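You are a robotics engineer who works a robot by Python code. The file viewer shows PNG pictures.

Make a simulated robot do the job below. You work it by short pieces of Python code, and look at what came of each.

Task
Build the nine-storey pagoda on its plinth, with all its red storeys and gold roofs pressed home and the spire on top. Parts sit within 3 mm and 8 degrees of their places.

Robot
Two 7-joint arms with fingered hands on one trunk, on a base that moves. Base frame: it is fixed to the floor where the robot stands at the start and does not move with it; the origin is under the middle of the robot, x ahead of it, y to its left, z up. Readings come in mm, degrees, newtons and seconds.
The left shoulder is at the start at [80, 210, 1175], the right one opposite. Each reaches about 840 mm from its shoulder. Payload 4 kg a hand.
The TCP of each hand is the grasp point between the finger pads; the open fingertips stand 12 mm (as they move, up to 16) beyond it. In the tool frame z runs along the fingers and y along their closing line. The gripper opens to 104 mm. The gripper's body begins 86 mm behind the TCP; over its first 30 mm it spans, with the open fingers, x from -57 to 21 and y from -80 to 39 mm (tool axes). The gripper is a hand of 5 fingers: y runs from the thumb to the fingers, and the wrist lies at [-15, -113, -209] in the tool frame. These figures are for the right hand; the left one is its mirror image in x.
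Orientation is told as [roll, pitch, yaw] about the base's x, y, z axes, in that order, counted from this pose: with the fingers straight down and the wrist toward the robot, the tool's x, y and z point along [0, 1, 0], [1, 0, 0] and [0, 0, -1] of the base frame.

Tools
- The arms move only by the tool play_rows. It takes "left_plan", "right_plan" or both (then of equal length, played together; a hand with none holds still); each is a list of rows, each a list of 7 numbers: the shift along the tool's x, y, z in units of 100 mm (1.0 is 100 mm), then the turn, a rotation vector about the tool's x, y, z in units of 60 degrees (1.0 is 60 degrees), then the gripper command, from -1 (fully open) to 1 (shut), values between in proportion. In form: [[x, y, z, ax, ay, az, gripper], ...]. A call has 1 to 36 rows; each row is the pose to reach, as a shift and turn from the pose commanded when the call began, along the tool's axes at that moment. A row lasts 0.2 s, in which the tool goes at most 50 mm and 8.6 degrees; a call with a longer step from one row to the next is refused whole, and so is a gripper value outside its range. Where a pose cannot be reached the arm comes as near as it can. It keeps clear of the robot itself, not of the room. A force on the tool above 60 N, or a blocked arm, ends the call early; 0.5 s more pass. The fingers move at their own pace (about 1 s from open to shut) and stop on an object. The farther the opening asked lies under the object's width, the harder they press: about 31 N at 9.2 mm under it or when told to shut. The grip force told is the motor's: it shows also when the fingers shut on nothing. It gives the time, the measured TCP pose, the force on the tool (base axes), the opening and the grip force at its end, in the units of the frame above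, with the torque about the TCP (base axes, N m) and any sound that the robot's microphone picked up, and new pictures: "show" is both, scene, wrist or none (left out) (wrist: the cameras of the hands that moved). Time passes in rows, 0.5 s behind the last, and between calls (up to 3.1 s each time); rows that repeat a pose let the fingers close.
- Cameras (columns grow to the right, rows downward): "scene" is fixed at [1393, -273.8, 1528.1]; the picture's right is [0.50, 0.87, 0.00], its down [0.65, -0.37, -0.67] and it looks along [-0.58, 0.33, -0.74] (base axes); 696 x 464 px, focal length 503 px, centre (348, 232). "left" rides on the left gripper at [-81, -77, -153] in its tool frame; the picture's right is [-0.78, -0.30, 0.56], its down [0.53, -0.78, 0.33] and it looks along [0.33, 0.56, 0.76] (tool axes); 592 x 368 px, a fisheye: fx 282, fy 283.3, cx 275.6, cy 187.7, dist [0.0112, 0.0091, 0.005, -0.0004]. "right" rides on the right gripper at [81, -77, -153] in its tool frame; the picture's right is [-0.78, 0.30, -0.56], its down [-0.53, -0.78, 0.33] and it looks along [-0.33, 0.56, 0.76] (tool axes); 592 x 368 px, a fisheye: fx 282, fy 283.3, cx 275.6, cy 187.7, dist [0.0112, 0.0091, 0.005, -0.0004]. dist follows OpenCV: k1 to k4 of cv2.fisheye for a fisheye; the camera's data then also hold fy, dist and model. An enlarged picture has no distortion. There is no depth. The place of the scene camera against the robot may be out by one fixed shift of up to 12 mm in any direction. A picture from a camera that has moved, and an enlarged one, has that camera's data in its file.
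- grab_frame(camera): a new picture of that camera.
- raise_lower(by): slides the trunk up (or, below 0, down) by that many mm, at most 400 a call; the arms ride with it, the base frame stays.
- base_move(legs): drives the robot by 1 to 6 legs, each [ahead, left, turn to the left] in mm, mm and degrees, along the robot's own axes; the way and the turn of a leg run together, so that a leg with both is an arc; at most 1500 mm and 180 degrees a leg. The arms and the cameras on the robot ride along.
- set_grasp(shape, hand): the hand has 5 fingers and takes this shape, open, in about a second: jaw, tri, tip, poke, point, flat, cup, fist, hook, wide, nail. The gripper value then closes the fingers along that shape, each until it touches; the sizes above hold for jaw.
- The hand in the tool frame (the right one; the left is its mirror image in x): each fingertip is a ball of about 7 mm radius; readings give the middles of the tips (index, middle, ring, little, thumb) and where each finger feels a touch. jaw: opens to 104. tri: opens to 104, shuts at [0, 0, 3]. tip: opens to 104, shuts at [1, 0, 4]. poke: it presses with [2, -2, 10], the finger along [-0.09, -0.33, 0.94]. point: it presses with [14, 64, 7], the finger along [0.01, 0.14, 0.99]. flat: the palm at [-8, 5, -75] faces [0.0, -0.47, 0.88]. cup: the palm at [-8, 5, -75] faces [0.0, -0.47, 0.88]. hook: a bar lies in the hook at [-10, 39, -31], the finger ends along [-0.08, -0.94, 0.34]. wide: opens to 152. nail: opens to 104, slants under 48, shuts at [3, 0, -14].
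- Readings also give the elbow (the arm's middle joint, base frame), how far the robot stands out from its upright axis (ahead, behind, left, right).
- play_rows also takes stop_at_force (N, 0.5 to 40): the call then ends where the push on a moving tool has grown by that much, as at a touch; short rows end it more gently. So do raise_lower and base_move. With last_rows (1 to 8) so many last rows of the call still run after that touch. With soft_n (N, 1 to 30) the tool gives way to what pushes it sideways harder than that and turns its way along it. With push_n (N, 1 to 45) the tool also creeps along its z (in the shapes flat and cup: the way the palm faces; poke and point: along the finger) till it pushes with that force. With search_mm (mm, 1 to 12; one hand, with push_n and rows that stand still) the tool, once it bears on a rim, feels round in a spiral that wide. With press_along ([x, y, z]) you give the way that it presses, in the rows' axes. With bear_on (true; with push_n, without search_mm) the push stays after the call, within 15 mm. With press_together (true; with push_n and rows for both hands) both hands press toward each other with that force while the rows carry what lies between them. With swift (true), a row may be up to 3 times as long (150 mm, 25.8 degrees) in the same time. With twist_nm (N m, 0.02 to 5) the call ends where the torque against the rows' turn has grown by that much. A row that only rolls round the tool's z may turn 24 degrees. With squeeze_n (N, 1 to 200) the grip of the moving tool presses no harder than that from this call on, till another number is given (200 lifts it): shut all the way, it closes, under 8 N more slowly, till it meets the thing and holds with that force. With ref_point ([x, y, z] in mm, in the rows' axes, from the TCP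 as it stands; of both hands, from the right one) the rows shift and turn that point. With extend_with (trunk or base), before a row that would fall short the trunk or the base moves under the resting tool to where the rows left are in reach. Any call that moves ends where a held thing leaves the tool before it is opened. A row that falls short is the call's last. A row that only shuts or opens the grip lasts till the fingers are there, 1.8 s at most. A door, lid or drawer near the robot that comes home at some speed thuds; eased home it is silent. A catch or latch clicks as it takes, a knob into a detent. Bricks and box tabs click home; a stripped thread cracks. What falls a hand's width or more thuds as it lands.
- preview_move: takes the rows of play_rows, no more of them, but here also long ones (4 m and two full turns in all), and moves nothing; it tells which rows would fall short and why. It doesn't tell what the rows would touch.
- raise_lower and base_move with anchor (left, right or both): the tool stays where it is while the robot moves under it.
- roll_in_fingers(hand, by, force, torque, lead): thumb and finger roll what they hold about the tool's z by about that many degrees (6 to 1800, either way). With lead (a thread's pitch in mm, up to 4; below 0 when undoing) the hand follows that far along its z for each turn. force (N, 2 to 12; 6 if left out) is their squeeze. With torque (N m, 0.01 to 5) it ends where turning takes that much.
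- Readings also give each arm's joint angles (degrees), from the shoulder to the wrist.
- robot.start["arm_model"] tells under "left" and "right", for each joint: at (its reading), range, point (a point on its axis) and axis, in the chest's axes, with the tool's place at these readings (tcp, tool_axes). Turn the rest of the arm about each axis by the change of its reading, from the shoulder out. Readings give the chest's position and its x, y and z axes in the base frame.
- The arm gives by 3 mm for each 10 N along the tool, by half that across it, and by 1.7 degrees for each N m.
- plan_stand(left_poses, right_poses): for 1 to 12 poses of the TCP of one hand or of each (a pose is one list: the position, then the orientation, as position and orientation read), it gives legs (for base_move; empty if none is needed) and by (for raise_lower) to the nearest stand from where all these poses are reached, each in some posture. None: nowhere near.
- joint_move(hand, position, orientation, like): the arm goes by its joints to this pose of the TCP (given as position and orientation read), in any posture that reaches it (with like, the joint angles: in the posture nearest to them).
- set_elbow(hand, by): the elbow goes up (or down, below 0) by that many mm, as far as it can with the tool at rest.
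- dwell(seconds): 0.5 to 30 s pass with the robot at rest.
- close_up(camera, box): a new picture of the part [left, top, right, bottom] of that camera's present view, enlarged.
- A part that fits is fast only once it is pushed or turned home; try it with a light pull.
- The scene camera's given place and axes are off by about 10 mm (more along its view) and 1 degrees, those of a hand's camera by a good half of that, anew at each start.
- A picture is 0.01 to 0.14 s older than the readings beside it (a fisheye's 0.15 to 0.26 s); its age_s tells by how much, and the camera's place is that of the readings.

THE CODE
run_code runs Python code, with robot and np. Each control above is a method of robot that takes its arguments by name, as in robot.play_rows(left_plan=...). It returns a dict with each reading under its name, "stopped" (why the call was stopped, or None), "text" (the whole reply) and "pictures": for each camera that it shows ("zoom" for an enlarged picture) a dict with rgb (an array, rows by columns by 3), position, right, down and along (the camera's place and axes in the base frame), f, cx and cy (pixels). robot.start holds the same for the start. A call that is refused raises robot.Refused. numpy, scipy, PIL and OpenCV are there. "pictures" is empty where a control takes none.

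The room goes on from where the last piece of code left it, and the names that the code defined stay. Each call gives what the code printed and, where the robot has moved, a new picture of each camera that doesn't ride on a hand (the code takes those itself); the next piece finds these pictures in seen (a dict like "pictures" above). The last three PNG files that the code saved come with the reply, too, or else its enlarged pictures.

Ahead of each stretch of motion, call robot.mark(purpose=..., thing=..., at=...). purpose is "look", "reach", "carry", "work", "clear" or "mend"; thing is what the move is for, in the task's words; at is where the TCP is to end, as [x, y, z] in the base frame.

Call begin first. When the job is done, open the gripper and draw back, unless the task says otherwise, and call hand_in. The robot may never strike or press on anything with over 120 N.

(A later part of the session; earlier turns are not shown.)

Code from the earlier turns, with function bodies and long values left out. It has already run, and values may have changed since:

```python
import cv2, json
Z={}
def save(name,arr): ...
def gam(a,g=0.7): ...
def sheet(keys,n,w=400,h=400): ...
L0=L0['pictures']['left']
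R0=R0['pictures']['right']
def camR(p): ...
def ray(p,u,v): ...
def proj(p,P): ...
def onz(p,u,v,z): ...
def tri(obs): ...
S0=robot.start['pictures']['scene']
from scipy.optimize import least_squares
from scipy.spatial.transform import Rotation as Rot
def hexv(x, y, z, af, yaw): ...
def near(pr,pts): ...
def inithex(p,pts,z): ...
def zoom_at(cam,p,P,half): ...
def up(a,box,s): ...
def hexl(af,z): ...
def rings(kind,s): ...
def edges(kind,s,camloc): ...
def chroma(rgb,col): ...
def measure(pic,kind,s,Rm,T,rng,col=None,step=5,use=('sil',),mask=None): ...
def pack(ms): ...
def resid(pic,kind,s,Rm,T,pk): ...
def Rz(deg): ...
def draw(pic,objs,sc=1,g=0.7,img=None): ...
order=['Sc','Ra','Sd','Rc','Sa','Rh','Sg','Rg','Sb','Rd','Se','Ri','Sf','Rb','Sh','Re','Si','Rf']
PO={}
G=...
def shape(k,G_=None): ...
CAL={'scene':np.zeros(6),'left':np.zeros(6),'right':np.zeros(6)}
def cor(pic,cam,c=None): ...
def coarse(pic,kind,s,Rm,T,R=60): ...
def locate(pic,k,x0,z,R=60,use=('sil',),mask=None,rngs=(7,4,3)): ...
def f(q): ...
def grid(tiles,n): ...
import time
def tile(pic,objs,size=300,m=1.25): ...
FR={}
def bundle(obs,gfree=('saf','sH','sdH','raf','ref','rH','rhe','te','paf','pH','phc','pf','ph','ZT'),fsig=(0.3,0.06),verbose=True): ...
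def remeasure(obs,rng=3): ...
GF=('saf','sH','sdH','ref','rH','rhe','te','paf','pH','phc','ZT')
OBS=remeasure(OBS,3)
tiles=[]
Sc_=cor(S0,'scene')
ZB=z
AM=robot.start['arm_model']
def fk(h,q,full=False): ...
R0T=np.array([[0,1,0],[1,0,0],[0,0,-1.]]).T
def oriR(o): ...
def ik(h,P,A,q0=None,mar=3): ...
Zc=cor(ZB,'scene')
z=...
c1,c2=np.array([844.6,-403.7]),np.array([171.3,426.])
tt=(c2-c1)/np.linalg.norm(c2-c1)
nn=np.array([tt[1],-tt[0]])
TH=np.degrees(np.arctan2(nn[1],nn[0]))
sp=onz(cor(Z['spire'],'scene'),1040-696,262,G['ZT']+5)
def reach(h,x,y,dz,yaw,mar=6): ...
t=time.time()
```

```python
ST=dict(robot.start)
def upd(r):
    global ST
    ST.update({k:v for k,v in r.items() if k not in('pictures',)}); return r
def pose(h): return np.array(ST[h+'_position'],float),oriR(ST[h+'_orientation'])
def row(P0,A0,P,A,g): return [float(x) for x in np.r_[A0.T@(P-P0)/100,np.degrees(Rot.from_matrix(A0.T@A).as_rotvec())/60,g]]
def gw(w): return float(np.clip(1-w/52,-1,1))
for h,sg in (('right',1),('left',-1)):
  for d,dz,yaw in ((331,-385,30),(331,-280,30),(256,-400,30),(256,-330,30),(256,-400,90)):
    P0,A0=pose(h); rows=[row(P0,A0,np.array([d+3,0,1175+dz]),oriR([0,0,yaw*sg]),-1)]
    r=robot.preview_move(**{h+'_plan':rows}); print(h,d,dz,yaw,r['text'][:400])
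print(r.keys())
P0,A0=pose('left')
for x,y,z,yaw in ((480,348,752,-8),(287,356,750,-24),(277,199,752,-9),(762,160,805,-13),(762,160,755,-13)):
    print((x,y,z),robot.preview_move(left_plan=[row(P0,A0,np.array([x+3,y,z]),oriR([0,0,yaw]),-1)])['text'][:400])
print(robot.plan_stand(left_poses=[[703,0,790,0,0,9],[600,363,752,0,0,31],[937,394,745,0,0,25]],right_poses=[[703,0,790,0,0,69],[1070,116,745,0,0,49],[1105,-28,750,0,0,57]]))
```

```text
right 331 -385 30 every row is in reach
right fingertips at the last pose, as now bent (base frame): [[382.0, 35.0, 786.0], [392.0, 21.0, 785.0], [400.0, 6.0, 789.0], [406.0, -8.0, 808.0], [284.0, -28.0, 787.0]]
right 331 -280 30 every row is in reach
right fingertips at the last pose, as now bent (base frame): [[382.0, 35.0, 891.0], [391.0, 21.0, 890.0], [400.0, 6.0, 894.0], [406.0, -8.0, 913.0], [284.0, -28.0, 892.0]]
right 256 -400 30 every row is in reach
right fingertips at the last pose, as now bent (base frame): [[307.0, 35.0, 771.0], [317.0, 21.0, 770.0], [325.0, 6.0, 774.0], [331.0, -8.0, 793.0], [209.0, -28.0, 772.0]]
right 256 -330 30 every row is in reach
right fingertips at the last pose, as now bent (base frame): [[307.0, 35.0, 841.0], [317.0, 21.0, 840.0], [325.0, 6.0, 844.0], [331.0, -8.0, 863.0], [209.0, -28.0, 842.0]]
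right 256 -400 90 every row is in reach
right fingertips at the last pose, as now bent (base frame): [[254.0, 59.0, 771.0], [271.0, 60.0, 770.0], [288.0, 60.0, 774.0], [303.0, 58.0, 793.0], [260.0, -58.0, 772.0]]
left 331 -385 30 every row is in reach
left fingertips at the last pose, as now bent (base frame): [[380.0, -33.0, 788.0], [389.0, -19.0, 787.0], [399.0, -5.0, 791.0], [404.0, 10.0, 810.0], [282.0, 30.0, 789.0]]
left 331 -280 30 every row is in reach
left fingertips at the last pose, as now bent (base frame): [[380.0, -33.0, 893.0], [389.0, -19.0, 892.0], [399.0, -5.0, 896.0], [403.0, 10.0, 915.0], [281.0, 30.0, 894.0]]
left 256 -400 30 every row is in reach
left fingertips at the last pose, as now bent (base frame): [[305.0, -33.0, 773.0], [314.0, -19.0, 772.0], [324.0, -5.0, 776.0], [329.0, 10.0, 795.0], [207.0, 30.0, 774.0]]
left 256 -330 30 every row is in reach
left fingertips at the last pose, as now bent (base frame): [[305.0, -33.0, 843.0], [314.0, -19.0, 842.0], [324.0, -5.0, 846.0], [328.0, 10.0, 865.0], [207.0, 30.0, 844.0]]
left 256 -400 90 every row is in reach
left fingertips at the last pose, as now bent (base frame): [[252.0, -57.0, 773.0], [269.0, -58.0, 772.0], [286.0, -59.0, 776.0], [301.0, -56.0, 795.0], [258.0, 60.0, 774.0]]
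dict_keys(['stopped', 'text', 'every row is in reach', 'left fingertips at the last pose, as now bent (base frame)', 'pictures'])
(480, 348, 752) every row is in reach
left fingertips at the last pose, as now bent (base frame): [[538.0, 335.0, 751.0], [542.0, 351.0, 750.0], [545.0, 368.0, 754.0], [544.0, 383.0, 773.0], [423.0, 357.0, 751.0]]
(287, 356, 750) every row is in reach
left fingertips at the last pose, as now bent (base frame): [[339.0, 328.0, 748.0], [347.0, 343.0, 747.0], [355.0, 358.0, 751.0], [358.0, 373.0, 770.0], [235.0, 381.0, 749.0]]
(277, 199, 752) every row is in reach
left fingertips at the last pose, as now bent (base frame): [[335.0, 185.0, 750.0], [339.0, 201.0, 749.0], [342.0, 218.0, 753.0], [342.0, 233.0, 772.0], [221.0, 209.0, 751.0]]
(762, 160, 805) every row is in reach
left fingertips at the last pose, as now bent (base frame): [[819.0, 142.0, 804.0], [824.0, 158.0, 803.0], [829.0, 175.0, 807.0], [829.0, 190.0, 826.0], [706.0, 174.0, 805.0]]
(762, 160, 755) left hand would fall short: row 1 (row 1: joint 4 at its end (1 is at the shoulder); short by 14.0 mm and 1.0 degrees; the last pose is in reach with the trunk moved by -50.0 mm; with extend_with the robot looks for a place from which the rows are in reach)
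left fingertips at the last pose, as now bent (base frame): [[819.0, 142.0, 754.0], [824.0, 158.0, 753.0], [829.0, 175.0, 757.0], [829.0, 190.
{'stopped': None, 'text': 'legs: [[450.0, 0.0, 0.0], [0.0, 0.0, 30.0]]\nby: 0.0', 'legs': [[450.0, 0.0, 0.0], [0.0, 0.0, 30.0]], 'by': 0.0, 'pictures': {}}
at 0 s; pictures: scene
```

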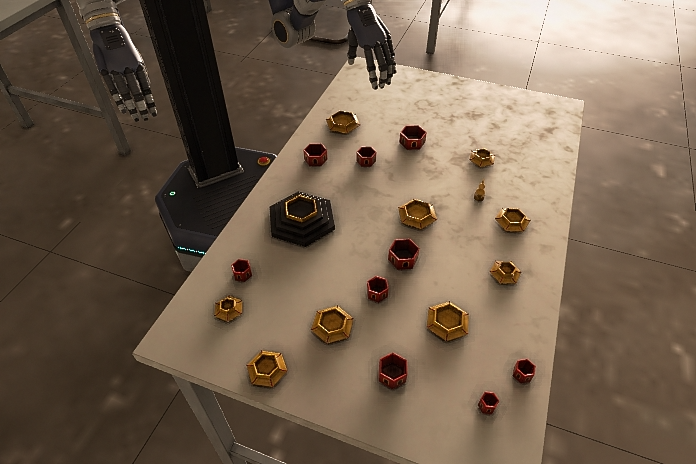

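```python
goal=220*nn-444*tt; th=np.radians(TH)
V=np.array([[np.sin(th),-(1-np.cos(th))],[1-np.cos(th),np.sin(th)]])/th
d=np.linalg.solve(V,goal-np.array([2.8,1.2])); print(goal,d)
robot.mark(purpose='reach',thing='largest red storey',at=[600,363,752])
r=upd(robot.base_move(legs=[[float(d[0]),float(d[1]),float(TH)]])); print(r['text'])
```

```text
[ 450.6 -206.1] [ 359.7 -351.9]
time: 3.4
left_position: [672.4, 326.8, 912.7]
left_orientation: [0.1, 0.2, 39.5]
left_wrist_force: [0.3, 0.4, 0.4]
left_torque: [0.02, -0.03, -0.01]
left_grip_width: 103.7
left_gripper_force: 0.0
left_shape: jaw
left_fingertips: [[-6.0, 57.9, 2.6], [11.4, 58.5, 3.7], [28.0, 59.5, 0.0], [43.1, 56.5, -19.3], [-0.4, -58.7, 1.4]]
left_joint angles: [12.9, 27.3, 0.4, 106.7, 7.9, -97.7, -9.8]
left_elbow: [450.8, 105.1, 898.6]
right_position: [921.1, -89.6, 959.6]
right_orientation: [0.1, 0.1, 39.4]
right_wrist_force: [-0.4, -0.5, -0.5]
right_torque: [0.01, 0.03, 0.0]
right_grip_width: 103.7
right_gripper_force: 0.1
right_shape: jaw
right_fingertips: [[5.9, 58.7, 3.2], [-10.9, 59.0, 3.6], [-27.3, 57.9, 0.0], [-42.6, 57.2, -19.5], [-0.3, -59.7, 2.2]]
right_joint angles: [-0.8, 26.6, 5.4, 125.0, 0.5, -114.6, -4.4]
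right_elbow: [733.2, -237.7, 899.0]
trunk travel left (down, up): [-550.0, 290.0]
robot x, y, heading: [448.7, -202.0, 39.7]
stands out: [585.0, 270.0, 331.0, 276.0]
chest position: [453.0, -202.7, 1174.3]
chest axes: [[0.7717, 0.636, -0.0026], [-0.636, 0.7717, 0.0001], [0.0021, 0.0016, 1.0]]
at 3 s; pictures: scene
```

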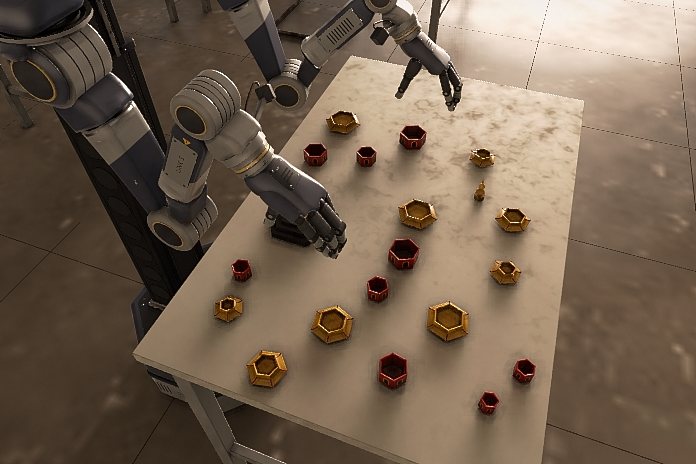

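```python
FID=[0]
def look(cam,ks,R=90,show=True,z=None):
    FID[0]+=1; base=robot.grab_frame(camera=cam)['pictures'][cam]; out=[]; tiles=[]; H,W=base['rgb'].shape[:2]
    for k in ks:
        kind,s=shape(k); c=np.array([PO[k][0],PO[k][1],G['ZT']+s['H']*.6]); uv=proj(cor(base,cam),c)[0]
        half=max(22,282*(max(s.get('ef',0),s['af'])*.62+8)/np.linalg.norm(c-base['position']))
        if not(half*.6<uv[0]<W-half*.6 and half*.6<uv[1]<H-half*.6): continue
        z=robot.close_up(camera=cam,box=[float(max(0,uv[0]-half)),float(max(0,uv[1]-half)),float(min(W,uv[0]+half)),float(min(H,uv[1]+half))])['pictures']['zoom']; p=cor(z,cam)
        try: x,pk,st=locate(p,k,PO[k],G['ZT'],R=R)
        except Exception as e: print(cam,k,'failed'); continue
        print(cam,k,x-PO[k],st)
        out.append((cam,FID[0],z,k,pk)); t=tile(p,[(kind,s,Rz(x[2]),np.array([x[0],x[1],G['ZT']]),pk)],size=240); cv2.putText(t,cam[0]+' '+k,(5,20),0,0.6,(255,255,255),2); tiles.append(t)
    return base,out,tiles
bl,ol,tl=look('left',order+['plinth']); br,orr,tr=look('right',order+['plinth'])
save('a.png',np.hstack([bl['rgb'],br['rgb']])); save('b.png',grid(tl+tr,7))
```

```text
left Sc [0.  3.8 0.5] (117, 0.3)
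left Sd [-1.4  4.6 -0.2] (172, 0.75)
left Rc [-0.6  3.9 -0.3] (158, 0.32)
left Sb [ 0.1  3.9 -0. ] (192, 0.27)
left Rd [-0.3  3.9 -0.4] (144, 0.4)
left Rb [-0.   4.  -0.1] (83, 0.42)
left Re [-1.4  3.6  0.1] (119, 0.44)
right Sd [-0.   1.3 -0.4] (195, 0.46)
right Rc [-0.1  1.  -0.2] (111, 0.29)
right Rh [ 0.3  0.9 -0.3] (143, 0.56)
right Sg [0.1 0.6 0.3] (124, 0.22)
right Rg [-0.2  0.8 -0.1] (174, 0.19)
right Se [ 0.   1.  -0.1] (106, 0.64)
right Ri [-0.4  0.8 -0.2] (67, 0.37)
right Sh [ 0.5  0.9 -0.1] (71, 0.28)
right Re [ 0.4  0.9 -0.1] (99, 0.72)
right Si [0.6 0.6 0.3] (64, 0.33)
at 3 s; pictures: a.png, b.png
```

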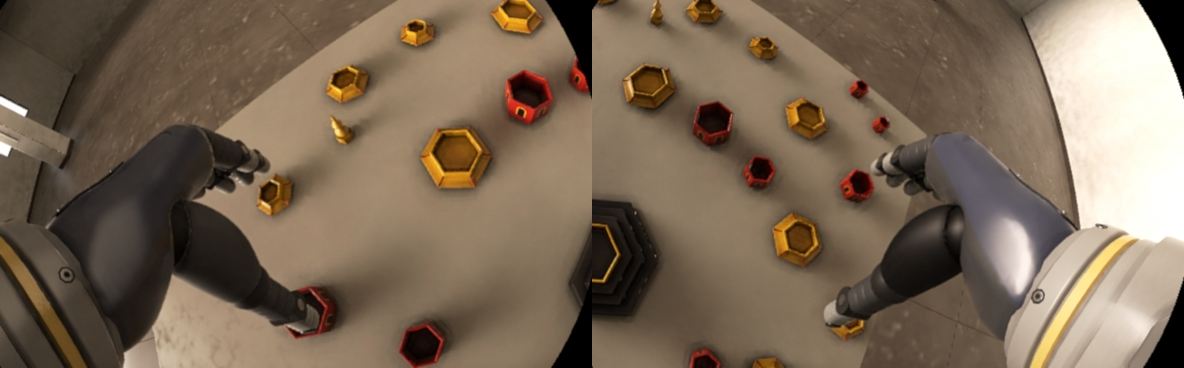

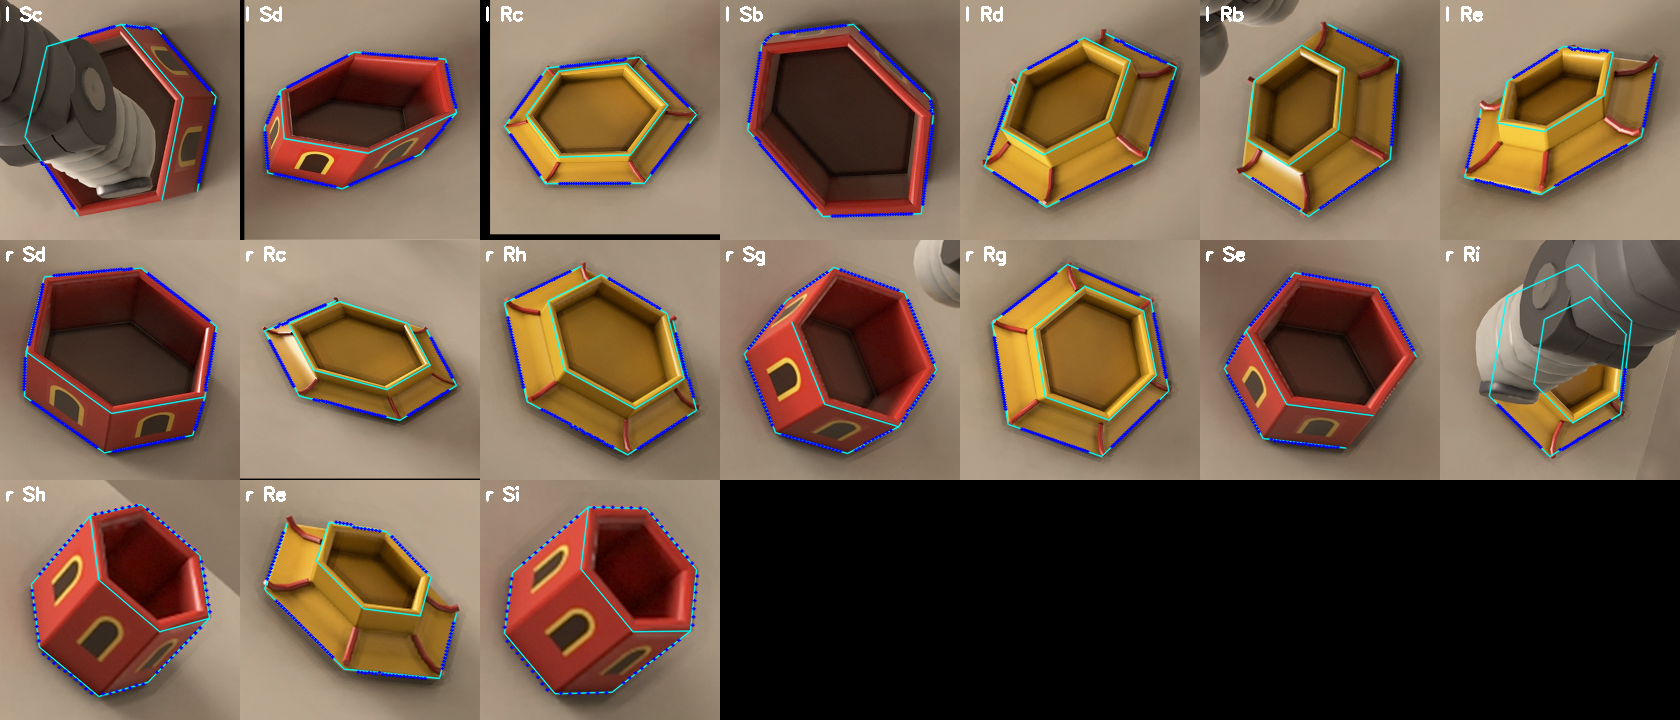

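```python
OBS+= [o for o in ol+orr if (o[0],o[3]) not in (('left','Sc'),('right','Ri'))]
bundle(OBS,gfree=GF,fsig=(1.3,0.1),verbose=False); G['raf']=G['paf']-4
OBS=remeasure(OBS,3); bundle(OBS,gfree=GF,fsig=(1.3,0.1))
for f in FR: print(f,np.round(FR[f],2).tolist())
for k in PO: print(k,PO[k])
def tool_cam(h,pic,rd):
    P=np.array(rd[h+'_position']);A=oriR(rd[h+'_orientation']); return A.T@(pic['position']-P), camR(pic)@A
for h,p,rd in (('left',L0,robot.start),('left',bl,ST),('right',R0,robot.start),('right',br,ST)):
    a,b=tool_cam(h,p,rd); print(h,a,np.round(b,4).tolist())
def chest(rd): return np.array(rd['chest position'],float),np.array(rd['chest axes'],float).T
for rd in (robot.start,ST):
  for h in ('left','right'):
    c,C=chest(rd); p,a=fk(h,rd[h+'_joint angles']); print(h,c+C@p-np.array(rd[h+'_position']))
robot.mark(purpose='reach',thing='largest red storey',at=[600,363,752])
r=upd(robot.set_grasp(shape='tri',hand='left')); print(r['text'])
```

```text
{'saf': (58.01, 0.12), 'sH': (31.15, 0.16), 'sdH': (-0.81, 0.03), 'ref': (82.12, 0.18), 'rH': (20.08, 0.15), 'rhe': (6.31, 0.13), 'te': (0.05, 0.14), 'paf': (63.81, 0.23), 'pH': (40.52, 0.18), 'phc': (8.95, 0.23), 'ZT': (726.37, 3.07)}
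scene [-2.08, 10.01, -18.39, 0.22, 0.18, -0.01] [3.88, 2.74, 3.54, 0.03, 0.13, 0.15]
left [-1.6, 1.75, 2.19, 0.37, -0.37, 0.8] [2.1, 1.83, 2.65, 0.13, 0.1, 0.16]
right [-1.18, 2.22, -5.39, 0.3, -0.43, 0.2] [2.33, 2.11, 2.88, 0.13, 0.1, 0.16]
[('s0', 'Sc', 0.59), ('s0', 'Ra', 0.88), ('s0', 'Sd', 0.43), ('s0', 'Rc', 0.66), ('s0', 'Sa', 0.51), ('s0', 'Rh', 0.19), ('s0', 'Sg', 0.5), ('s0', 'Rg', 0.18), ('s0', 'Sb', 0.43), ('s0', 'Rd', 0.62), ('s0', 'Se', 0.45), ('s0', 'Ri', 0.09), ('s0', 'Sf', 0.22), ('s0', 'Rb', 0.88), ('s0', 'Sh', 0.35), ('s0', 'Re', 0.26), ('s0', 'Si', 0.4), ('s0', 'Rf', 0.2), ('s0', 'plinth', 0.24), ('l0', 'Ra', 0.26), ('l0', 'Sa', 0.21), ('l0', 'Sb', 0.12), ('l0', 'plinth', 0.12), ('l0', 'Rc', 0.31), ('l0', 'Sd', 0.26), ('l0', 'Re', 0.37), ('l0', 'Rd', 0.76), ('r0', 'Sa', 0.3), ('r0', 'Sb', 0.19), ('r0', 'plinth', 0.06), ('r0', 'Sf', 0.17), ('r0', 'Rf', 0.46), ('r0', 'Ri', 0.33), ('r0', 'Rg', 0.71), ('l1', 'Sd', 0.12), ('l1', 'Rc', 0.21), ('l1', 'Sb', 0.19), ('l1', 'Rd', 0.19), ('l1', 'Rb', 0.3), ('l1', 'Re', 0.38), ('r2', 'Sd', 0.3), ('r2', 'Rc', 0.33), ('r2', 'Rh', 0.38), ('r2', 'Sg', 0.16), ('r2', 'Rg', 0.06), ('r2', 'Se', 0.21), ('r2', 'Sh', 0.16), ('r2', 'Re', 0.31), ('r2', 'Si', 0.23)]
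('left', 0) [-0.4, -0.04, 0.69, 0.05, 0.1, -0.03]
('right', 0) [-0.15, 0.31, -0.63, 0.04, -0.04, -0.01]
('left', 1) [0.18, 0.28, -0.55, -0.02, -0.12, 0.08]
('right', 2) [-0.01, -0.0, 0.26, -0.02, 0.01, 0.02]
Sc [598.7 365.2 -29.1]
Ra [444.1 249.1  15. ]
Sd [903.6 131.8 -25.7]
Rc [818.  226.8   6.1]
Sa [535.5 120.7 -29.8]
Rh [1070.3  118.4  -10.7]
Sg [1105.7  -26.4   -2.7]
Rg [970.6 -69.8 -13. ]
Sb [602.6 225.5  29.3]
Rd [936.2 396.5  25.4]
Se [949.6  40.4   6.7]
Ri [ 991.3 -209.4   21.7]
Sf [ 777.  -168.6   20.1]
Rb [741.1 474.1 -17.3]
Sh [1216.4  166.9  -20.8]
Re [1037.5  286.3   28.5]
Si [1229.5   78.1   22.5]
Rf [ 843.3 -222.9    6.6]
plinth [702.3   0.4   8.9]
spire [843.9 380.3   0. ]
left [ -80.8  -78.4 -152.4] [[-0.7773, -0.2962, 0.5549], [0.5343, -0.7767, 0.3336], [0.3323, 0.5558, 0.762]]
left [ -79.6  -77.2 -149.5] [[-0.7769, -0.2955, 0.5561], [0.5341, -0.7769, 0.3334], [0.3334, 0.5561, 0.7613]]
right [  82.   -73.9 -151.6] [[-0.777, 0.295, -0.5561], [-0.5337, -0.7773, 0.3334], [-0.3339, 0.5557, 0.7613]]
right [  81.8  -76.  -154.3] [[-0.774, 0.297, -0.5593], [-0.5367, -0.7764, 0.3304], [-0.3361, 0.556, 0.7602]]
left [-2.9  0.4  1.7]
right [-1.  -0.2 -0.4]
left [-1.3 -1.9 -0.6]
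right [-0.1 -2.2  1.2]
time: 4.3
left_position: [671.9, 326.8, 913.0]
left_orientation: [0.1, 0.1, 39.5]
left_wrist_force: [0.7, -0.2, 0.4]
left_torque: [0.01, -0.03, -0.02]
left_grip_width: 101.9
left_gripper_force: 0.0
left_shape: tri
left_fingertips: [[-8.4, 58.4, 3.4], [8.3, 58.7, 3.4], [24.8, -7.6, -52.1], [36.7, -9.2, -55.7], [-0.4, -58.7, 1.4]]
left_joint angles: [13.0, 27.3, 0.4, 106.7, 7.9, -97.7, -9.8]
left_elbow: [450.8, 105.1, 898.6]
right_position: [920.6, -89.7, 960.0]
right_orientation: [0.1, 0.0, 39.4]
right_wrist_force: [0.0, -0.1, -0.7]
right_torque: [0.03, 0.0, 0.0]
right_grip_width: 103.7
right_gripper_force: 0.0
right_shape: jaw
right_fingertips: [[5.9, 58.7, 3.2], [-10.9, 59.0, 3.6], [-27.3, 57.9, 0.0], [-42.6, 57.2, -19.5], [-0.3, -59.7, 2.2]]
right_joint angles: [-0.8, 26.6, 5.4, 125.0, 0.5, -114.6, -4.4]
right_elbow: [733.2, -237.7, 899.0]
trunk travel left (down, up): [-550.0, 290.0]
robot x, y, heading: [448.8, -202.0, 39.7]
stands out: [585.0, 270.0, 332.0, 275.0]
chest position: [452.5, -202.8, 1174.3]
chest axes: [[0.7716, 0.6361, -0.0022], [-0.6361, 0.7716, -0.0002], [0.0016, 0.0016, 1.0]]
at 4 s; pictures: scene
```

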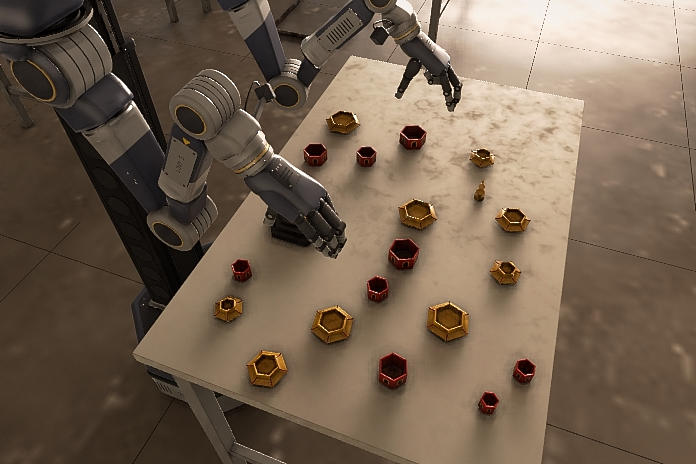

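```python
CAMT={'left':np.array([-81.,-77,-153]),'right':np.array([81.,-77,-153])}
def est_tcp(h,pic=None):
    P,A=pose(h); c,C=chest(ST); p,a=fk(h,ST[h+'_joint angles']); L=[P,c+C@p]
    if pic is not None: L.append(pic['position']-A@CAMT[h])
    return np.array(L)
print(est_tcp('left',bl),est_tcp('right',br))
CMD={'left':[est_tcp('left',bl).mean(0),oriR([0.05,0.1,39.5]),104.],'right':[est_tcp('right',br).mean(0),oriR([0.05,0.05,39.45]),104.]}
def yawof(A): return np.degrees(np.arctan2(A[1,1],A[0,1]))
from scipy.spatial.transform import Slerp
def dense(h,wps,blend=45):
    # wps: list of (P,A,width); corners are rounded
    W=[tuple(CMD[h])]+[(np.array(p,float),a if np.ndim(a)==2 else oriR([0,0,a]),w) for p,a,w in wps]
    A0=W[0][1]
    X=np.array([np.r_[p,Rot.from_matrix(a@A0.T).as_rotvec(),w] for p,a,w in W])
    pts=[X[0]]
    for i in range(1,len(X)-1):
        l0=np.linalg.norm(X[i,:3]-X[i-1,:3])+1e-6; l1=np.linalg.norm(X[i+1,:3]-X[i,:3])+1e-6
        a=X[i]+(X[i-1]-X[i])*min(0.5,blend/l0); b=X[i]+(X[i+1]-X[i])*min(0.5,blend/l1)
        for t in np.linspace(0,1,15): pts.append((1-t)**2*a+2*t*(1-t)*X[i]+t*t*b)
    pts.append(X[-1]); pts=np.array(pts); d=np.diff(pts,axis=0)
    s=np.r_[0,np.cumsum(np.maximum(np.linalg.norm(d[:,:3],axis=1),np.degrees(np.linalg.norm(d[:,3:6],axis=1))*45/7.8)+1e-6)]
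    return pts,s,A0
def steps(L,vmax=45,a_up=17,a_dn=11,n=None):
    m=n or 1
    while True:
        v=np.minimum(vmax,np.minimum(a_up*np.arange(1,m+1),a_dn*(np.arange(m,0,-1)-0.5)))
        if n or v.sum()>=L: return np.cumsum(v)*L/v.sum()
        m+=1
def sample(h,wps,n=None,blend=45,**kw):
    pts,s,A0=dense(h,wps,blend); ss=steps(s[-1],n=n,**kw)
    X=np.array([np.interp(ss,s,pts[:,j]) for j in range(7)]).T
    return [(x[:3],Rot.from_rotvec(x[3:6]).as_matrix()@A0,x[6]) for x in X]
def torows(h,seq): return [row(CMD[h][0],CMD[h][1],p,a,gw(w)) for p,a,w in seq]
LOG=[]
def brief(r,hs):
    print('t',r['time'],'stopped',r['stopped'],[ (k,v) for k,v in r.items() if 'sound' in k or 'heard' in k])
    for h in hs:
        print(' ',h,r[h+'_position'],r[h+'_orientation'],'cmd',CMD[h][0],'F',r[h+'_wrist_force'],'T',r[h+'_torque'],'w',r[h+'_grip_width'],'gf',r[h+'_gripper_force'],'tips',[r[h+'_fingertips'][i] for i in (0,1,4)],'q',r[h+'_joint angles'],'elb',r[h+'_elbow'])
    known=('time','left_','right_','trunk','robot x','stands','chest')
    std=('position','orientation','wrist_force','torque','grip_width','gripper_force','shape','fingertips','joint angles','elbow')
    for l in r['text'].split('\n'):
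        k=l.split(':')[0]
        if not l.startswith(known) or (k.startswith(('left_','right_')) and k.split('_',1)[1] not in std): print('  |',l)
def play(seqs,check=True,**kw):
    n=max(len(s) for s in seqs.values())
    seqs={h:list(s)+[s[-1]]*(n-len(s)) for h,s in seqs.items()}
    args={h+'_plan':torows(h,s) for h,s in seqs.items()}
    if check:
        pv=robot.preview_move(**args)
        if 'every row is in reach' not in pv['text']: raise RuntimeError(pv['text'])
    r=upd(robot.play_rows(**args,**kw)); LOG.append(r['text'])
    for h,s in seqs.items(): CMD[h]=[np.array(s[-1][0],float),s[-1][1],s[-1][2]]
    brief(r,seqs.keys()); return r
def pick_yaw(k,pref):
    return pref+(PO[k][2]-pref+30)%60-30
k='Sc'; yw=pick_yaw(k,39); print(yw)
hov=np.array([PO[k][0],PO[k][1],G['ZT']+31+32])
robot.mark(purpose='reach',thing='largest red storey',at=hov.tolist())
r=play({'left':sample('left',[(hov+[0,0,35],yw,86),(hov,yw,84)])})
bl,ol,tl=look('left',['Sc','Sb','Rc','Sa','Sd','Rd','Rb'])
print(est_tcp('left',bl))
save('a.png',cv2.resize(bl['rgb'],None,fx=2,fy=2,interpolation=cv2.INTER_CUBIC)); save('b.png',grid(tl,5))
zs=zoom_at('scene',cor(S0,'scene'),hov-[0,0,10],45); save('c.png',gam(zs['rgb']))
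```

```text
[[671.9 326.8 913. ]
 [670.1 325.3 912.2]
 [671.5 327.9 909.3]] [[920.6 -89.7 960. ]
 [920.6 -91.9 961. ]
 [921.5 -88.2 961.1]]
30.922238816511694
t 7.0 stopped None []
  left [598.6, 365.3, 789.5] [-0.1, 0.2, 31.0] cmd [598.7 365.2 789.4] F [-0.5, 0.5, -0.1] T [0.0, -0.02, 0.03] w 68.0 gf 0.0 tips [[-8.4, 45.5, 6.0], [9.6, 39.2, 5.3], [-0.8, -30.3, 3.9]] q [24.6, 14.3, 6.8, 95.7, 21.4, -80.8, -38.0] elb [406.4, 61.5, 882.3]
  | left joints allow a turn about the tool's z of: [170.0, -210.0]
left Sc [0.7 1.3 0.1] (139, 0.84)
left Sb [ 0.6  0.7 -0.1] (172, 0.61)
left Rb [1.5 1.9 0.6] (128, 1.81)
[[598.6 365.3 789.5]
 [596.6 364.3 791. ]
 [598.9 364.9 788.1]]
at 7 s; pictures: scene, a.png, b.png, c.png
```

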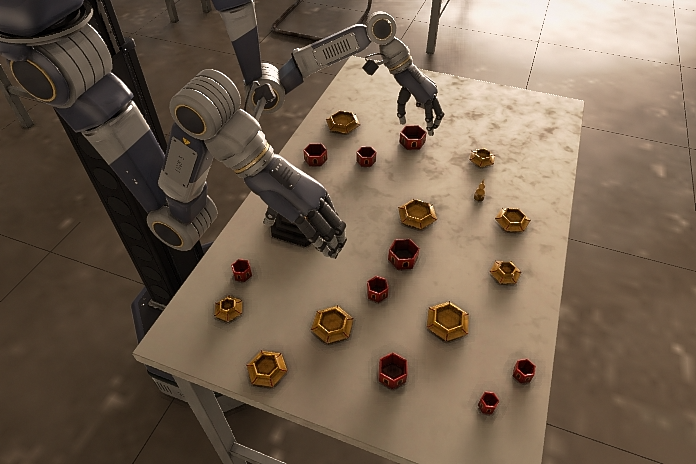

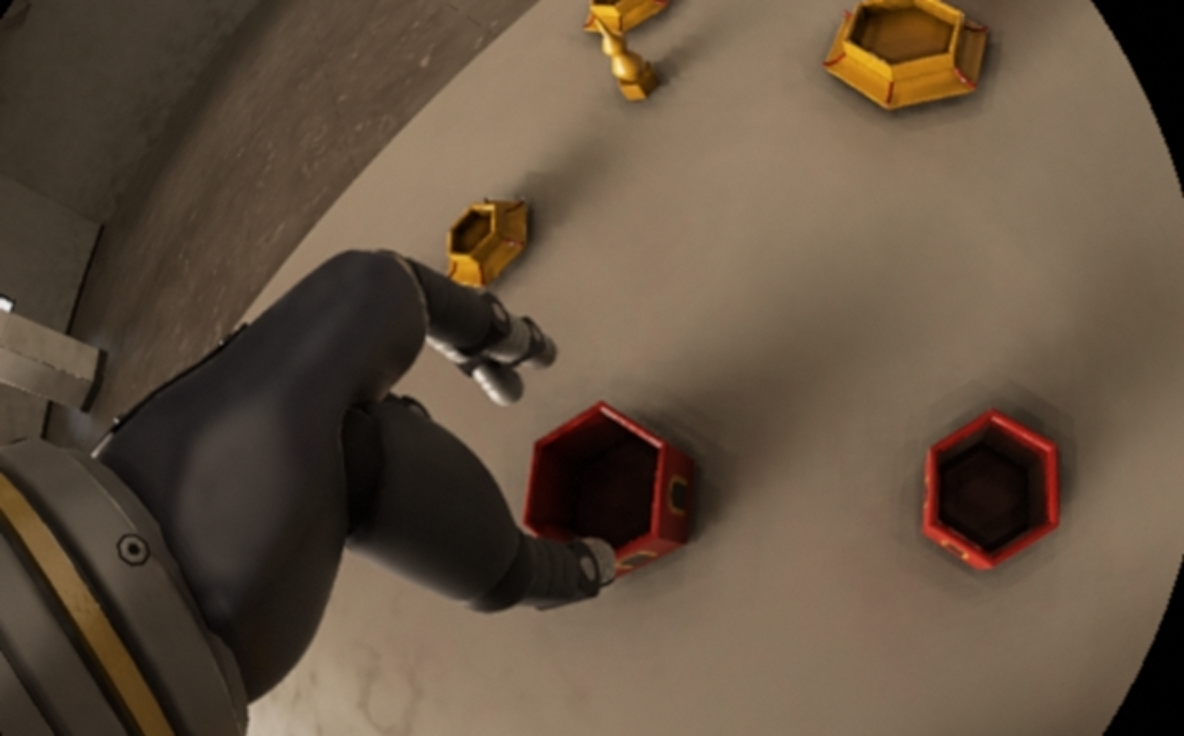

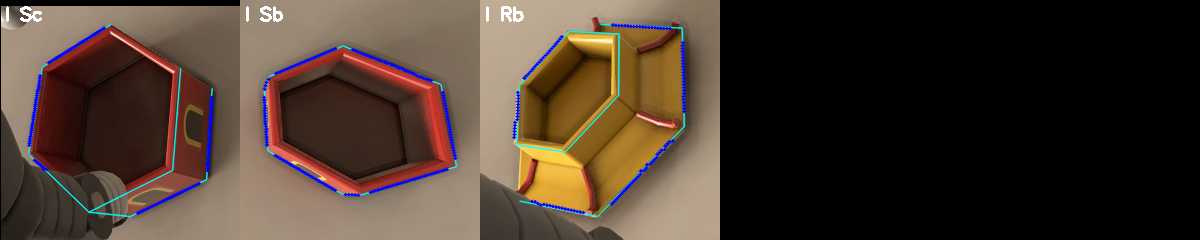

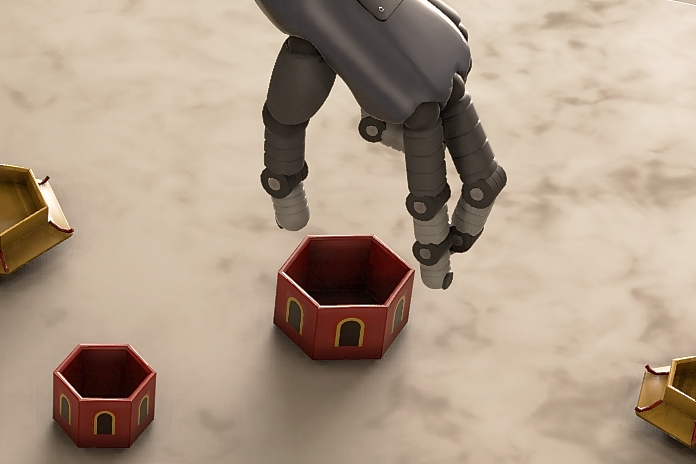

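```python
print(r['text'])
def tipsnow(h):
    pv=robot.preview_move(**{h+'_plan':[[0,0,0,0,0,0,gw(CMD[h][2])]]})
    T=np.array(pv[h+' fingertips at the last pose, as now bent (base frame)']); return (T-CMD[h][0])@CMD[h][1]
print(tipsnow('left'))
g=robot.grab_frame(camera='left'); print(g.keys())
z=robot.close_up(camera='left',box=[200,120,370,330])['pictures']['zoom']
im=gam(z['rgb']).copy(); p=cor(z,'left')
for t in tipsnow('left'):
    P=CMD['left'][0]+CMD['left'][1]@t; uv=proj(p,P)[0]; cv2.circle(im,tuple(uv.round().astype(int).tolist()),int(7*p['f']/((P-p['position'])@p['along'])),(0,255,255),1)
save('a.png',im)
zs=zoom_at('scene',cor(S0,'scene'),hov-[0,0,10],45); im=gam(zs['rgb']).copy(); p=cor(zs,'scene')
for t in tipsnow('left'):
    P=CMD['left'][0]+CMD['left'][1]@t; uv=proj(p,P)[0]; cv2.circle(im,tuple(uv.round().astype(int).tolist()),int(7*p['f']/((P-p['position'])@p['along'])),(0,255,255),1)
save('b.png',im)
```

```text
time: 7.0
left_position: [598.6, 365.3, 789.5]
left_orientation: [-0.1, 0.2, 31.0]
left_wrist_force: [-0.5, 0.5, -0.1]
left_torque: [0.0, -0.02, 0.03]
left_grip_width: 68.0
left_gripper_force: 0.0
left_shape: tri
left_fingertips: [[-8.4, 45.5, 6.0], [9.6, 39.2, 5.3], [25.0, -6.3, -59.3], [36.2, -7.6, -65.2], [-0.8, -30.3, 3.9]]
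left_joint angles: [24.6, 14.3, 6.8, 95.7, 21.4, -80.8, -38.0]
left_elbow: [406.4, 61.5, 882.3]
right_position: [921.2, -89.8, 960.5]
right_orientation: [0.1, 0.0, 39.4]
right_wrist_force: [-0.2, -0.2, 0.3]
right_torque: [0.01, 0.01, -0.03]
right_grip_width: 103.7
right_gripper_force: 0.1
right_shape: jaw
right_fingertips: [[5.9, 58.7, 3.2], [-10.9, 59.0, 3.6], [-27.3, 57.9, 0.0], [-42.6, 57.2, -19.5], [-0.3, -59.7, 2.2]]
right_joint angles: [-0.8, 26.6, 5.4, 125.0, 0.5, -114.6, -4.4]
right_elbow: [733.2, -237.7, 899.0]
left joints allow a turn about the tool's z of: [170.0, -210.0]
trunk travel left (down, up): [-550.0, 290.0]
robot x, y, heading: [448.8, -202.0, 39.7]
stands out: [548.0, 270.0, 428.0, 275.0]
chest position: [451.7, -201.8, 1174.8]
chest axes: [[0.7716, 0.6361, -0.002], [-0.6361, 0.7716, -0.0003], [0.0014, 0.0015, 1.0]]
[[ -7.8  45.8   5.4]
 [  8.7  41.6   3.4]
 [ 24.9  -6.9 -57.6]
 [ 36.2  -8.3 -63.6]
 [ -1.2 -35.4   4.4]]
dict_keys(['stopped', 'text', 'taken', 'pictures'])
at 7 s; pictures: scene, a.png, b.png
```

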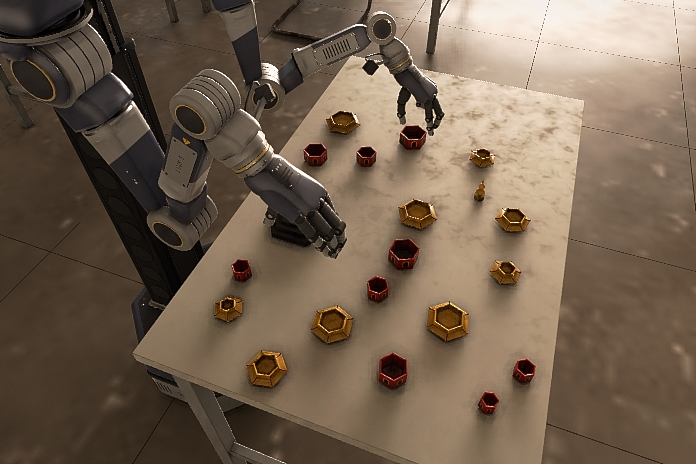

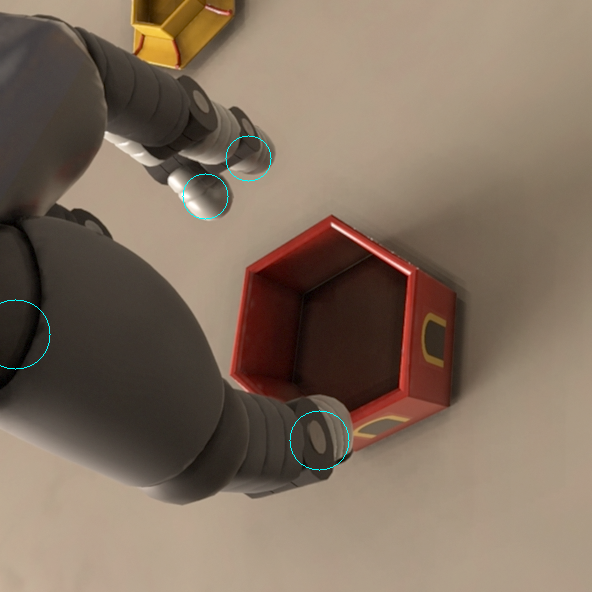

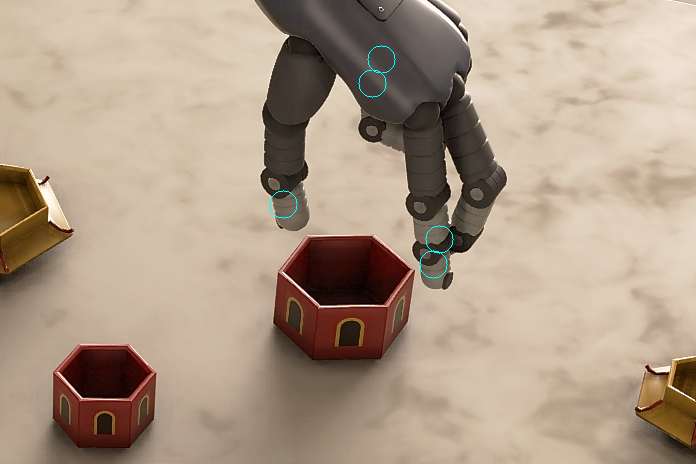

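```python
def tipworld(h,rd=None,T=None,PA=None):
    P,A=PA if PA is not None else (np.array(rd[h+'_position']),oriR(rd[h+'_orientation']))
    T=np.array(rd[h+'_fingertips']) if T is None else T
    return P+T@A.T
def tipview(pic,cam,PW,size=560,m=45):
    p=cor(pic,cam); uv=proj(p,PW); c=(uv.max(0)+uv.min(0))/2; rad=7*p['f']/((PW-p['position'])@p['along']); half=(uv.max(0)-uv.min(0)).max()/2+rad.max()*3; sc=size/(2*half)
    M=np.array([[sc,0,size/2-c[0]*sc],[0,sc,size/2-c[1]*sc]]); im=cv2.warpAffine(gam(pic['rgb'],0.6),M,(size,size),flags=cv2.INTER_CUBIC)
    for q,r_ in zip(uv,rad): cv2.circle(im,tuple((q*sc+M[:,2]).round().astype(int).tolist()),int(r_*sc),(0,255,255),1)
    print(cam,'scale',round(sc,3),(uv*sc+M[:,2]).round().tolist())
    return im,M
PWr=tipworld('right',ST,PA=CMD['right'][:2]); zr_=zoom_at('scene',cor(S0,'scene'),PWr.mean(0),55)
PWl=tipworld('left',T=tipsnow('left'),PA=CMD['left'][:2])[[0,1,4]]
v1,M1=tipview(zr_,'scene',PWr[:4]); v2,M2=tipview(zs,'scene',PWl)
v3,M3=tipview(ZB,'scene',tipworld('left',robot.start)); v4,M4=tipview(ZB,'scene',tipworld('right',robot.start)[:4])
zrh=robot.close_up(camera='right',box=[210,120,370,340])['pictures']['zoom']
v5,M5=tipview(zrh,'right',PWr); v6,M6=tipview(z,'left',PWl)
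save('a.png',grid([v1,v2,v3,v4,v5,v6],3))
```

```text
scene scale 3.048 [[368.0, 188.0], [317.0, 293.0], [255.0, 372.0], [192.0, 358.0]]
scene scale 2.287 [[444.0, 348.0], [458.0, 291.0], [102.0, 212.0]]
scene scale 5.558 [[304.0, 393.0], [365.0, 378.0], [425.0, 349.0], [474.0, 256.0], [86.0, 167.0]]
scene scale 6.58 [[439.0, 278.0], [347.0, 308.0], [246.0, 315.0], [121.0, 245.0]]
right scale 1.001 [[261.0, 88.0], [298.0, 116.0], [339.0, 141.0], [412.0, 148.0], [148.0, 472.0]]
left scale 1.21 [[263.0, 109.0], [211.0, 155.0], [349.0, 451.0]]
at 7 s; pictures: scene, a.png
```

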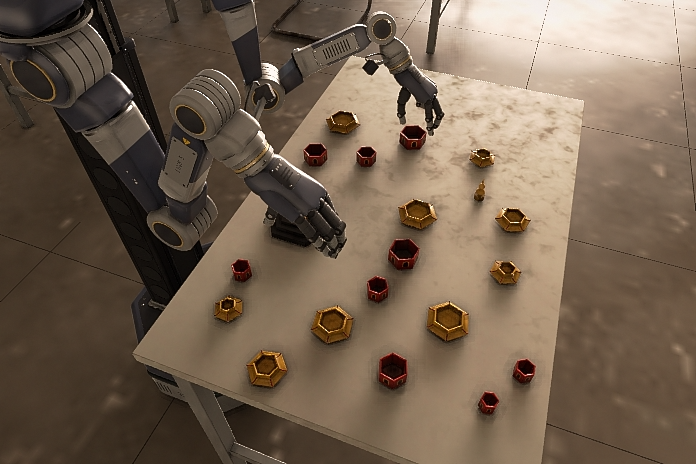

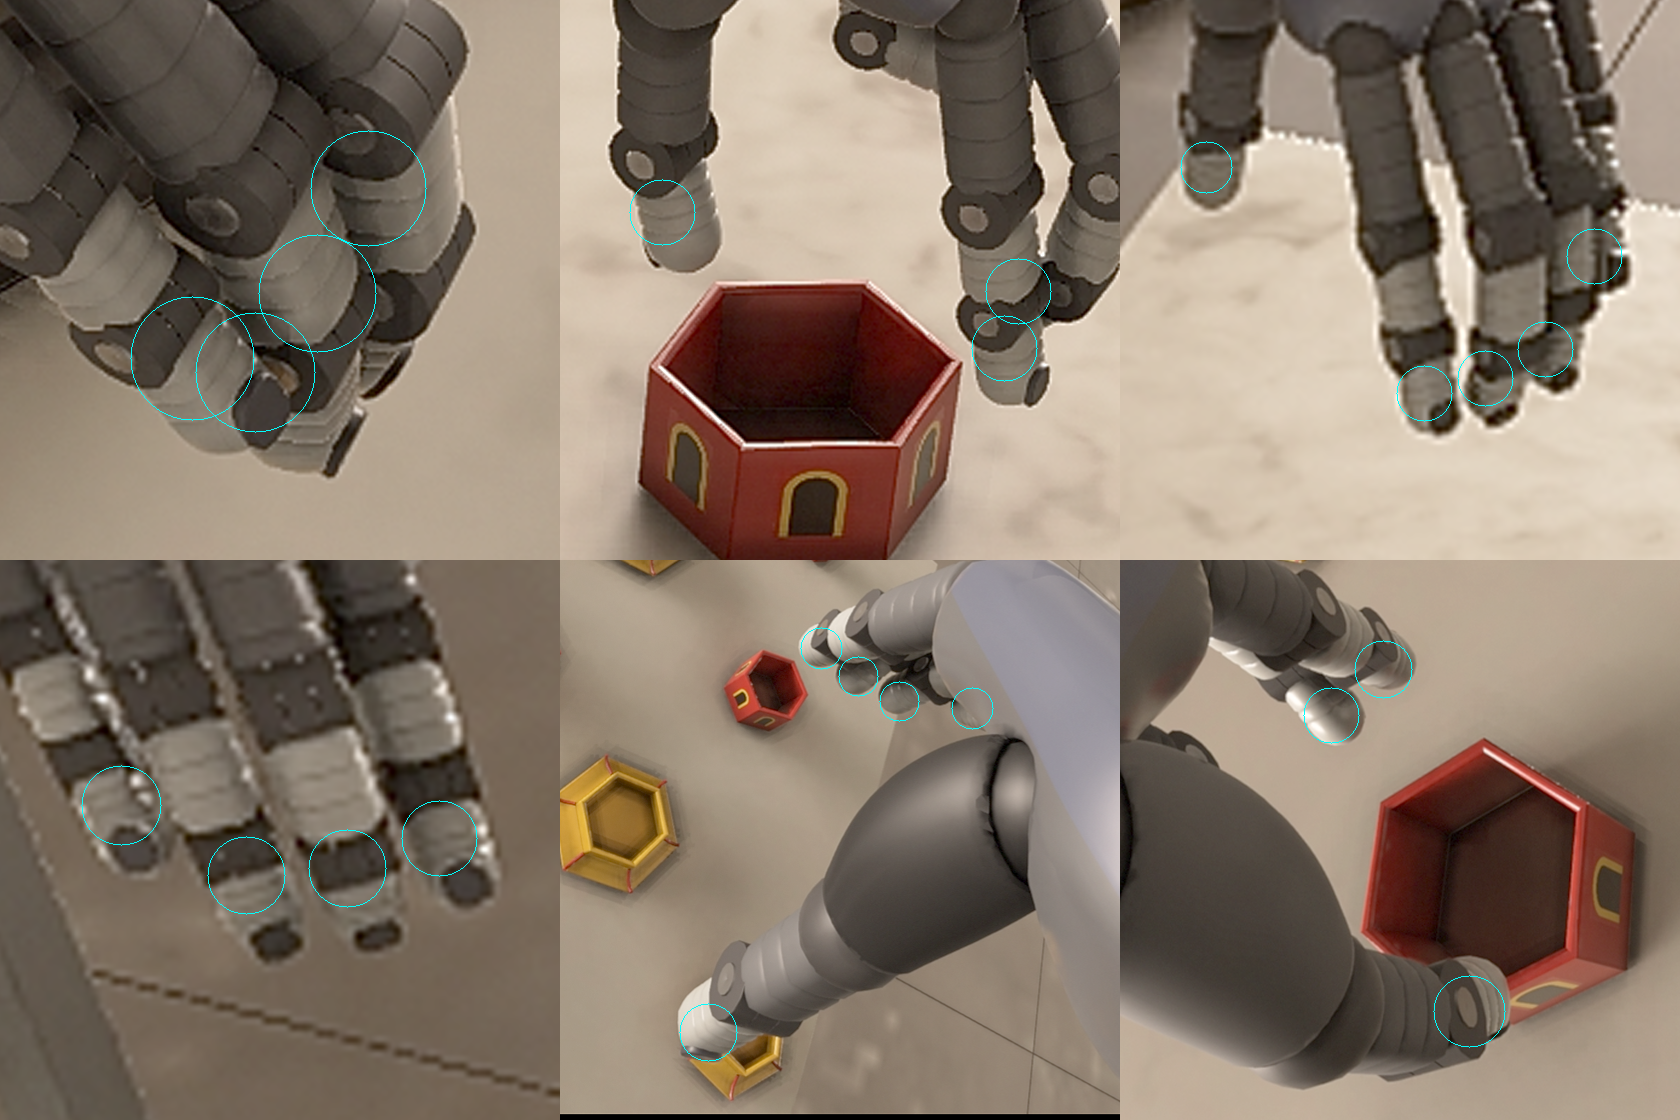

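```python
def setw(seq,w): return [(p,a,w) for p,a,_ in seq]
P=CMD['left'][0].copy(); A=CMD['left'][1]
tgt=np.array([PO['Sc'][0]+0.5,PO['Sc'][1]+0.8,780.])
robot.mark(purpose='reach',thing='largest red storey',at=[tgt[0],tgt[1],755.5])
r=play({'left':setw(sample('left',[(tgt,A,94)],n=3),94)})
print(tipsnow('left'))
```

```text
t 8.0 stopped None []
  left [600.0, 365.5, 778.8] [-0.1, 0.2, 31.0] cmd [599.2 366.  780. ] F [0.4, 0.2, 0.5] T [0.0, 0.01, 0.02] w 94.4 gf 0.0 tips [[-8.9, 54.0, 4.1], [9.0, 54.0, 3.4], [0.2, -54.8, 2.5]] q [24.5, 13.9, 6.8, 94.2, 21.6, -79.1, -38.6] elb [403.7, 56.8, 878.4]
  | left joints allow a turn about the tool's z of: [160.0, -210.0]
[[ -8.9  53.8   4. ]
 [  8.6  53.8   4. ]
 [ 25.4  -7.2 -56. ]
 [ 36.2  -7.8 -62. ]
 [ -0.6 -55.4   3. ]]
at 8 s; pictures: scene
```

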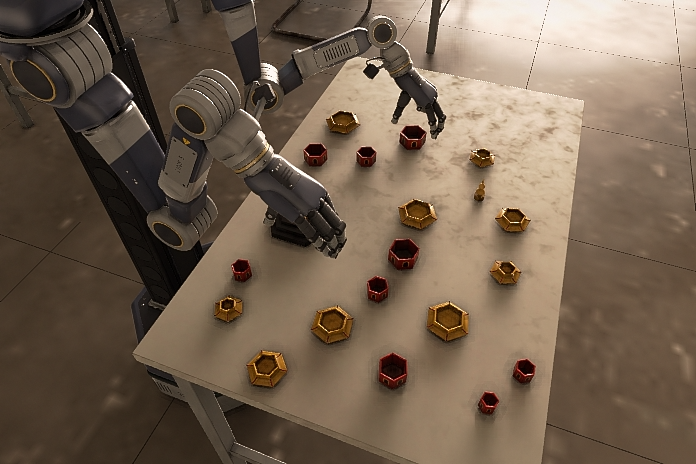

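```python
tgt[2]=755.0
seq=setw(sample('left',[(tgt,A,94)],n=3),94); seq+=[(tgt,A,94),(tgt,A,0)]
r=play({'left':seq},squeeze_n=20); print(r['text'])
print(tipsnow('left'))
bl=robot.grab_frame(camera='left')['pictures']['left']
z=robot.close_up(camera='left',box=[200,110,370,280])['pictures']['zoom']; save('a.png',gam(z['rgb']))
zs=zoom_at('scene',cor(S0,'scene'),tgt,38); save('b.png',gam(zs['rgb']))
x,pk,st=locate(cor(zs,'scene'),'Sc',PO['Sc'],G['ZT'],R=0); print(x-PO['Sc'],st)
```

```text
t 11.1 stopped None []
  left [598.5, 366.0, 754.6] [-0.1, 0.2, 31.0] cmd [599.2 366.  755. ] F [-0.3, -0.2, -0.2] T [0.0, 0.05, -0.03] w 50.4 gf 19.8 tips [[-9.0, 30.9, 4.2], [7.6, 31.3, 2.6], [0.2, -35.9, 2.7]] q [24.4, 12.2, 6.8, 91.1, 22.1, -74.6, -40.4] elb [398.9, 49.3, 877.9]
  | left_mean force: [0.05, -0.26, 0.05]
  | left_touch: [[-8.6, 25.5, 3.9], [9.3, 26.6, 2.9], -, -, [0.8, -31.3, 2.8]]
  | right_mean force: [0.13, 0.0, 0.05]
  | left joints allow a turn about the tool's z of: [160.0, -210.0]
time: 11.1
left_position: [598.5, 366.0, 754.6]
left_orientation: [-0.1, 0.2, 31.0]
left_wrist_force: [-0.3, -0.2, -0.2]
left_mean force: [0.05, -0.26, 0.05]
left_torque: [0.0, 0.05, -0.03]
left_grip_width: 50.4
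left_gripper_force: 19.8
left_shape: tri
left_fingertips: [[-9.0, 30.9, 4.2], [7.6, 31.3, 2.6], [24.9, -8.2, -58.7], [36.1, -7.2, -65.3], [0.2, -35.9, 2.7]]
left_touch: [[-8.6, 25.5, 3.9], [9.3, 26.6, 2.9], -, -, [0.8, -31.3, 2.8]]
left_joint angles: [24.4, 12.2, 6.8, 91.1, 22.1, -74.6, -40.4]
left_elbow: [398.9, 49.3, 877.9]
right_position: [921.2, -89.8, 960.5]
right_orientation: [0.1, 0.0, 39.4]
right_wrist_force: [-0.7, -1.0, 0.1]
right_mean force: [0.13, 0.0, 0.05]
right_torque: [0.01, -0.01, 0.01]
right_grip_width: 103.7
right_gripper_force: 0.0
right_shape: jaw
right_fingertips: [[5.9, 58.7, 3.2], [-10.9, 59.0, 3.6], [-27.3, 57.9, 0.0], [-42.6, 57.2, -19.5], [-0.3, -59.7, 2.2]]
right_joint angles: [-0.8, 26.6, 5.4, 125.0, 0.5, -114.6, -4.4]
right_elbow: [733.2, -237.7, 899.0]
left joints allow a turn about the tool's z of: [160.0, -210.0]
trunk travel left (down, up): [-550.0, 290.0]
robot x, y, heading: [448.8, -202.0, 39.7]
stands out: [545.0, 270.0, 429.0, 275.0]
chest position: [451.8, -201.7, 1174.8]
chest axes: [[0.7716, 0.6361, -0.0021], [-0.6361, 0.7716, -0.0003], [0.0014, 0.0016, 1.0]]
[[ -8.9  30.5   4. ]
 [  7.2  30.8   3. ]
 [ 25.   -8.6 -60. ]
 [ 36.2  -7.8 -66. ]
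 [ -0.2 -36.6   3. ]]
[-0.1  0.4 -0.7] (65, 0.41)
at 11 s; pictures: scene, a.png, b.png
```

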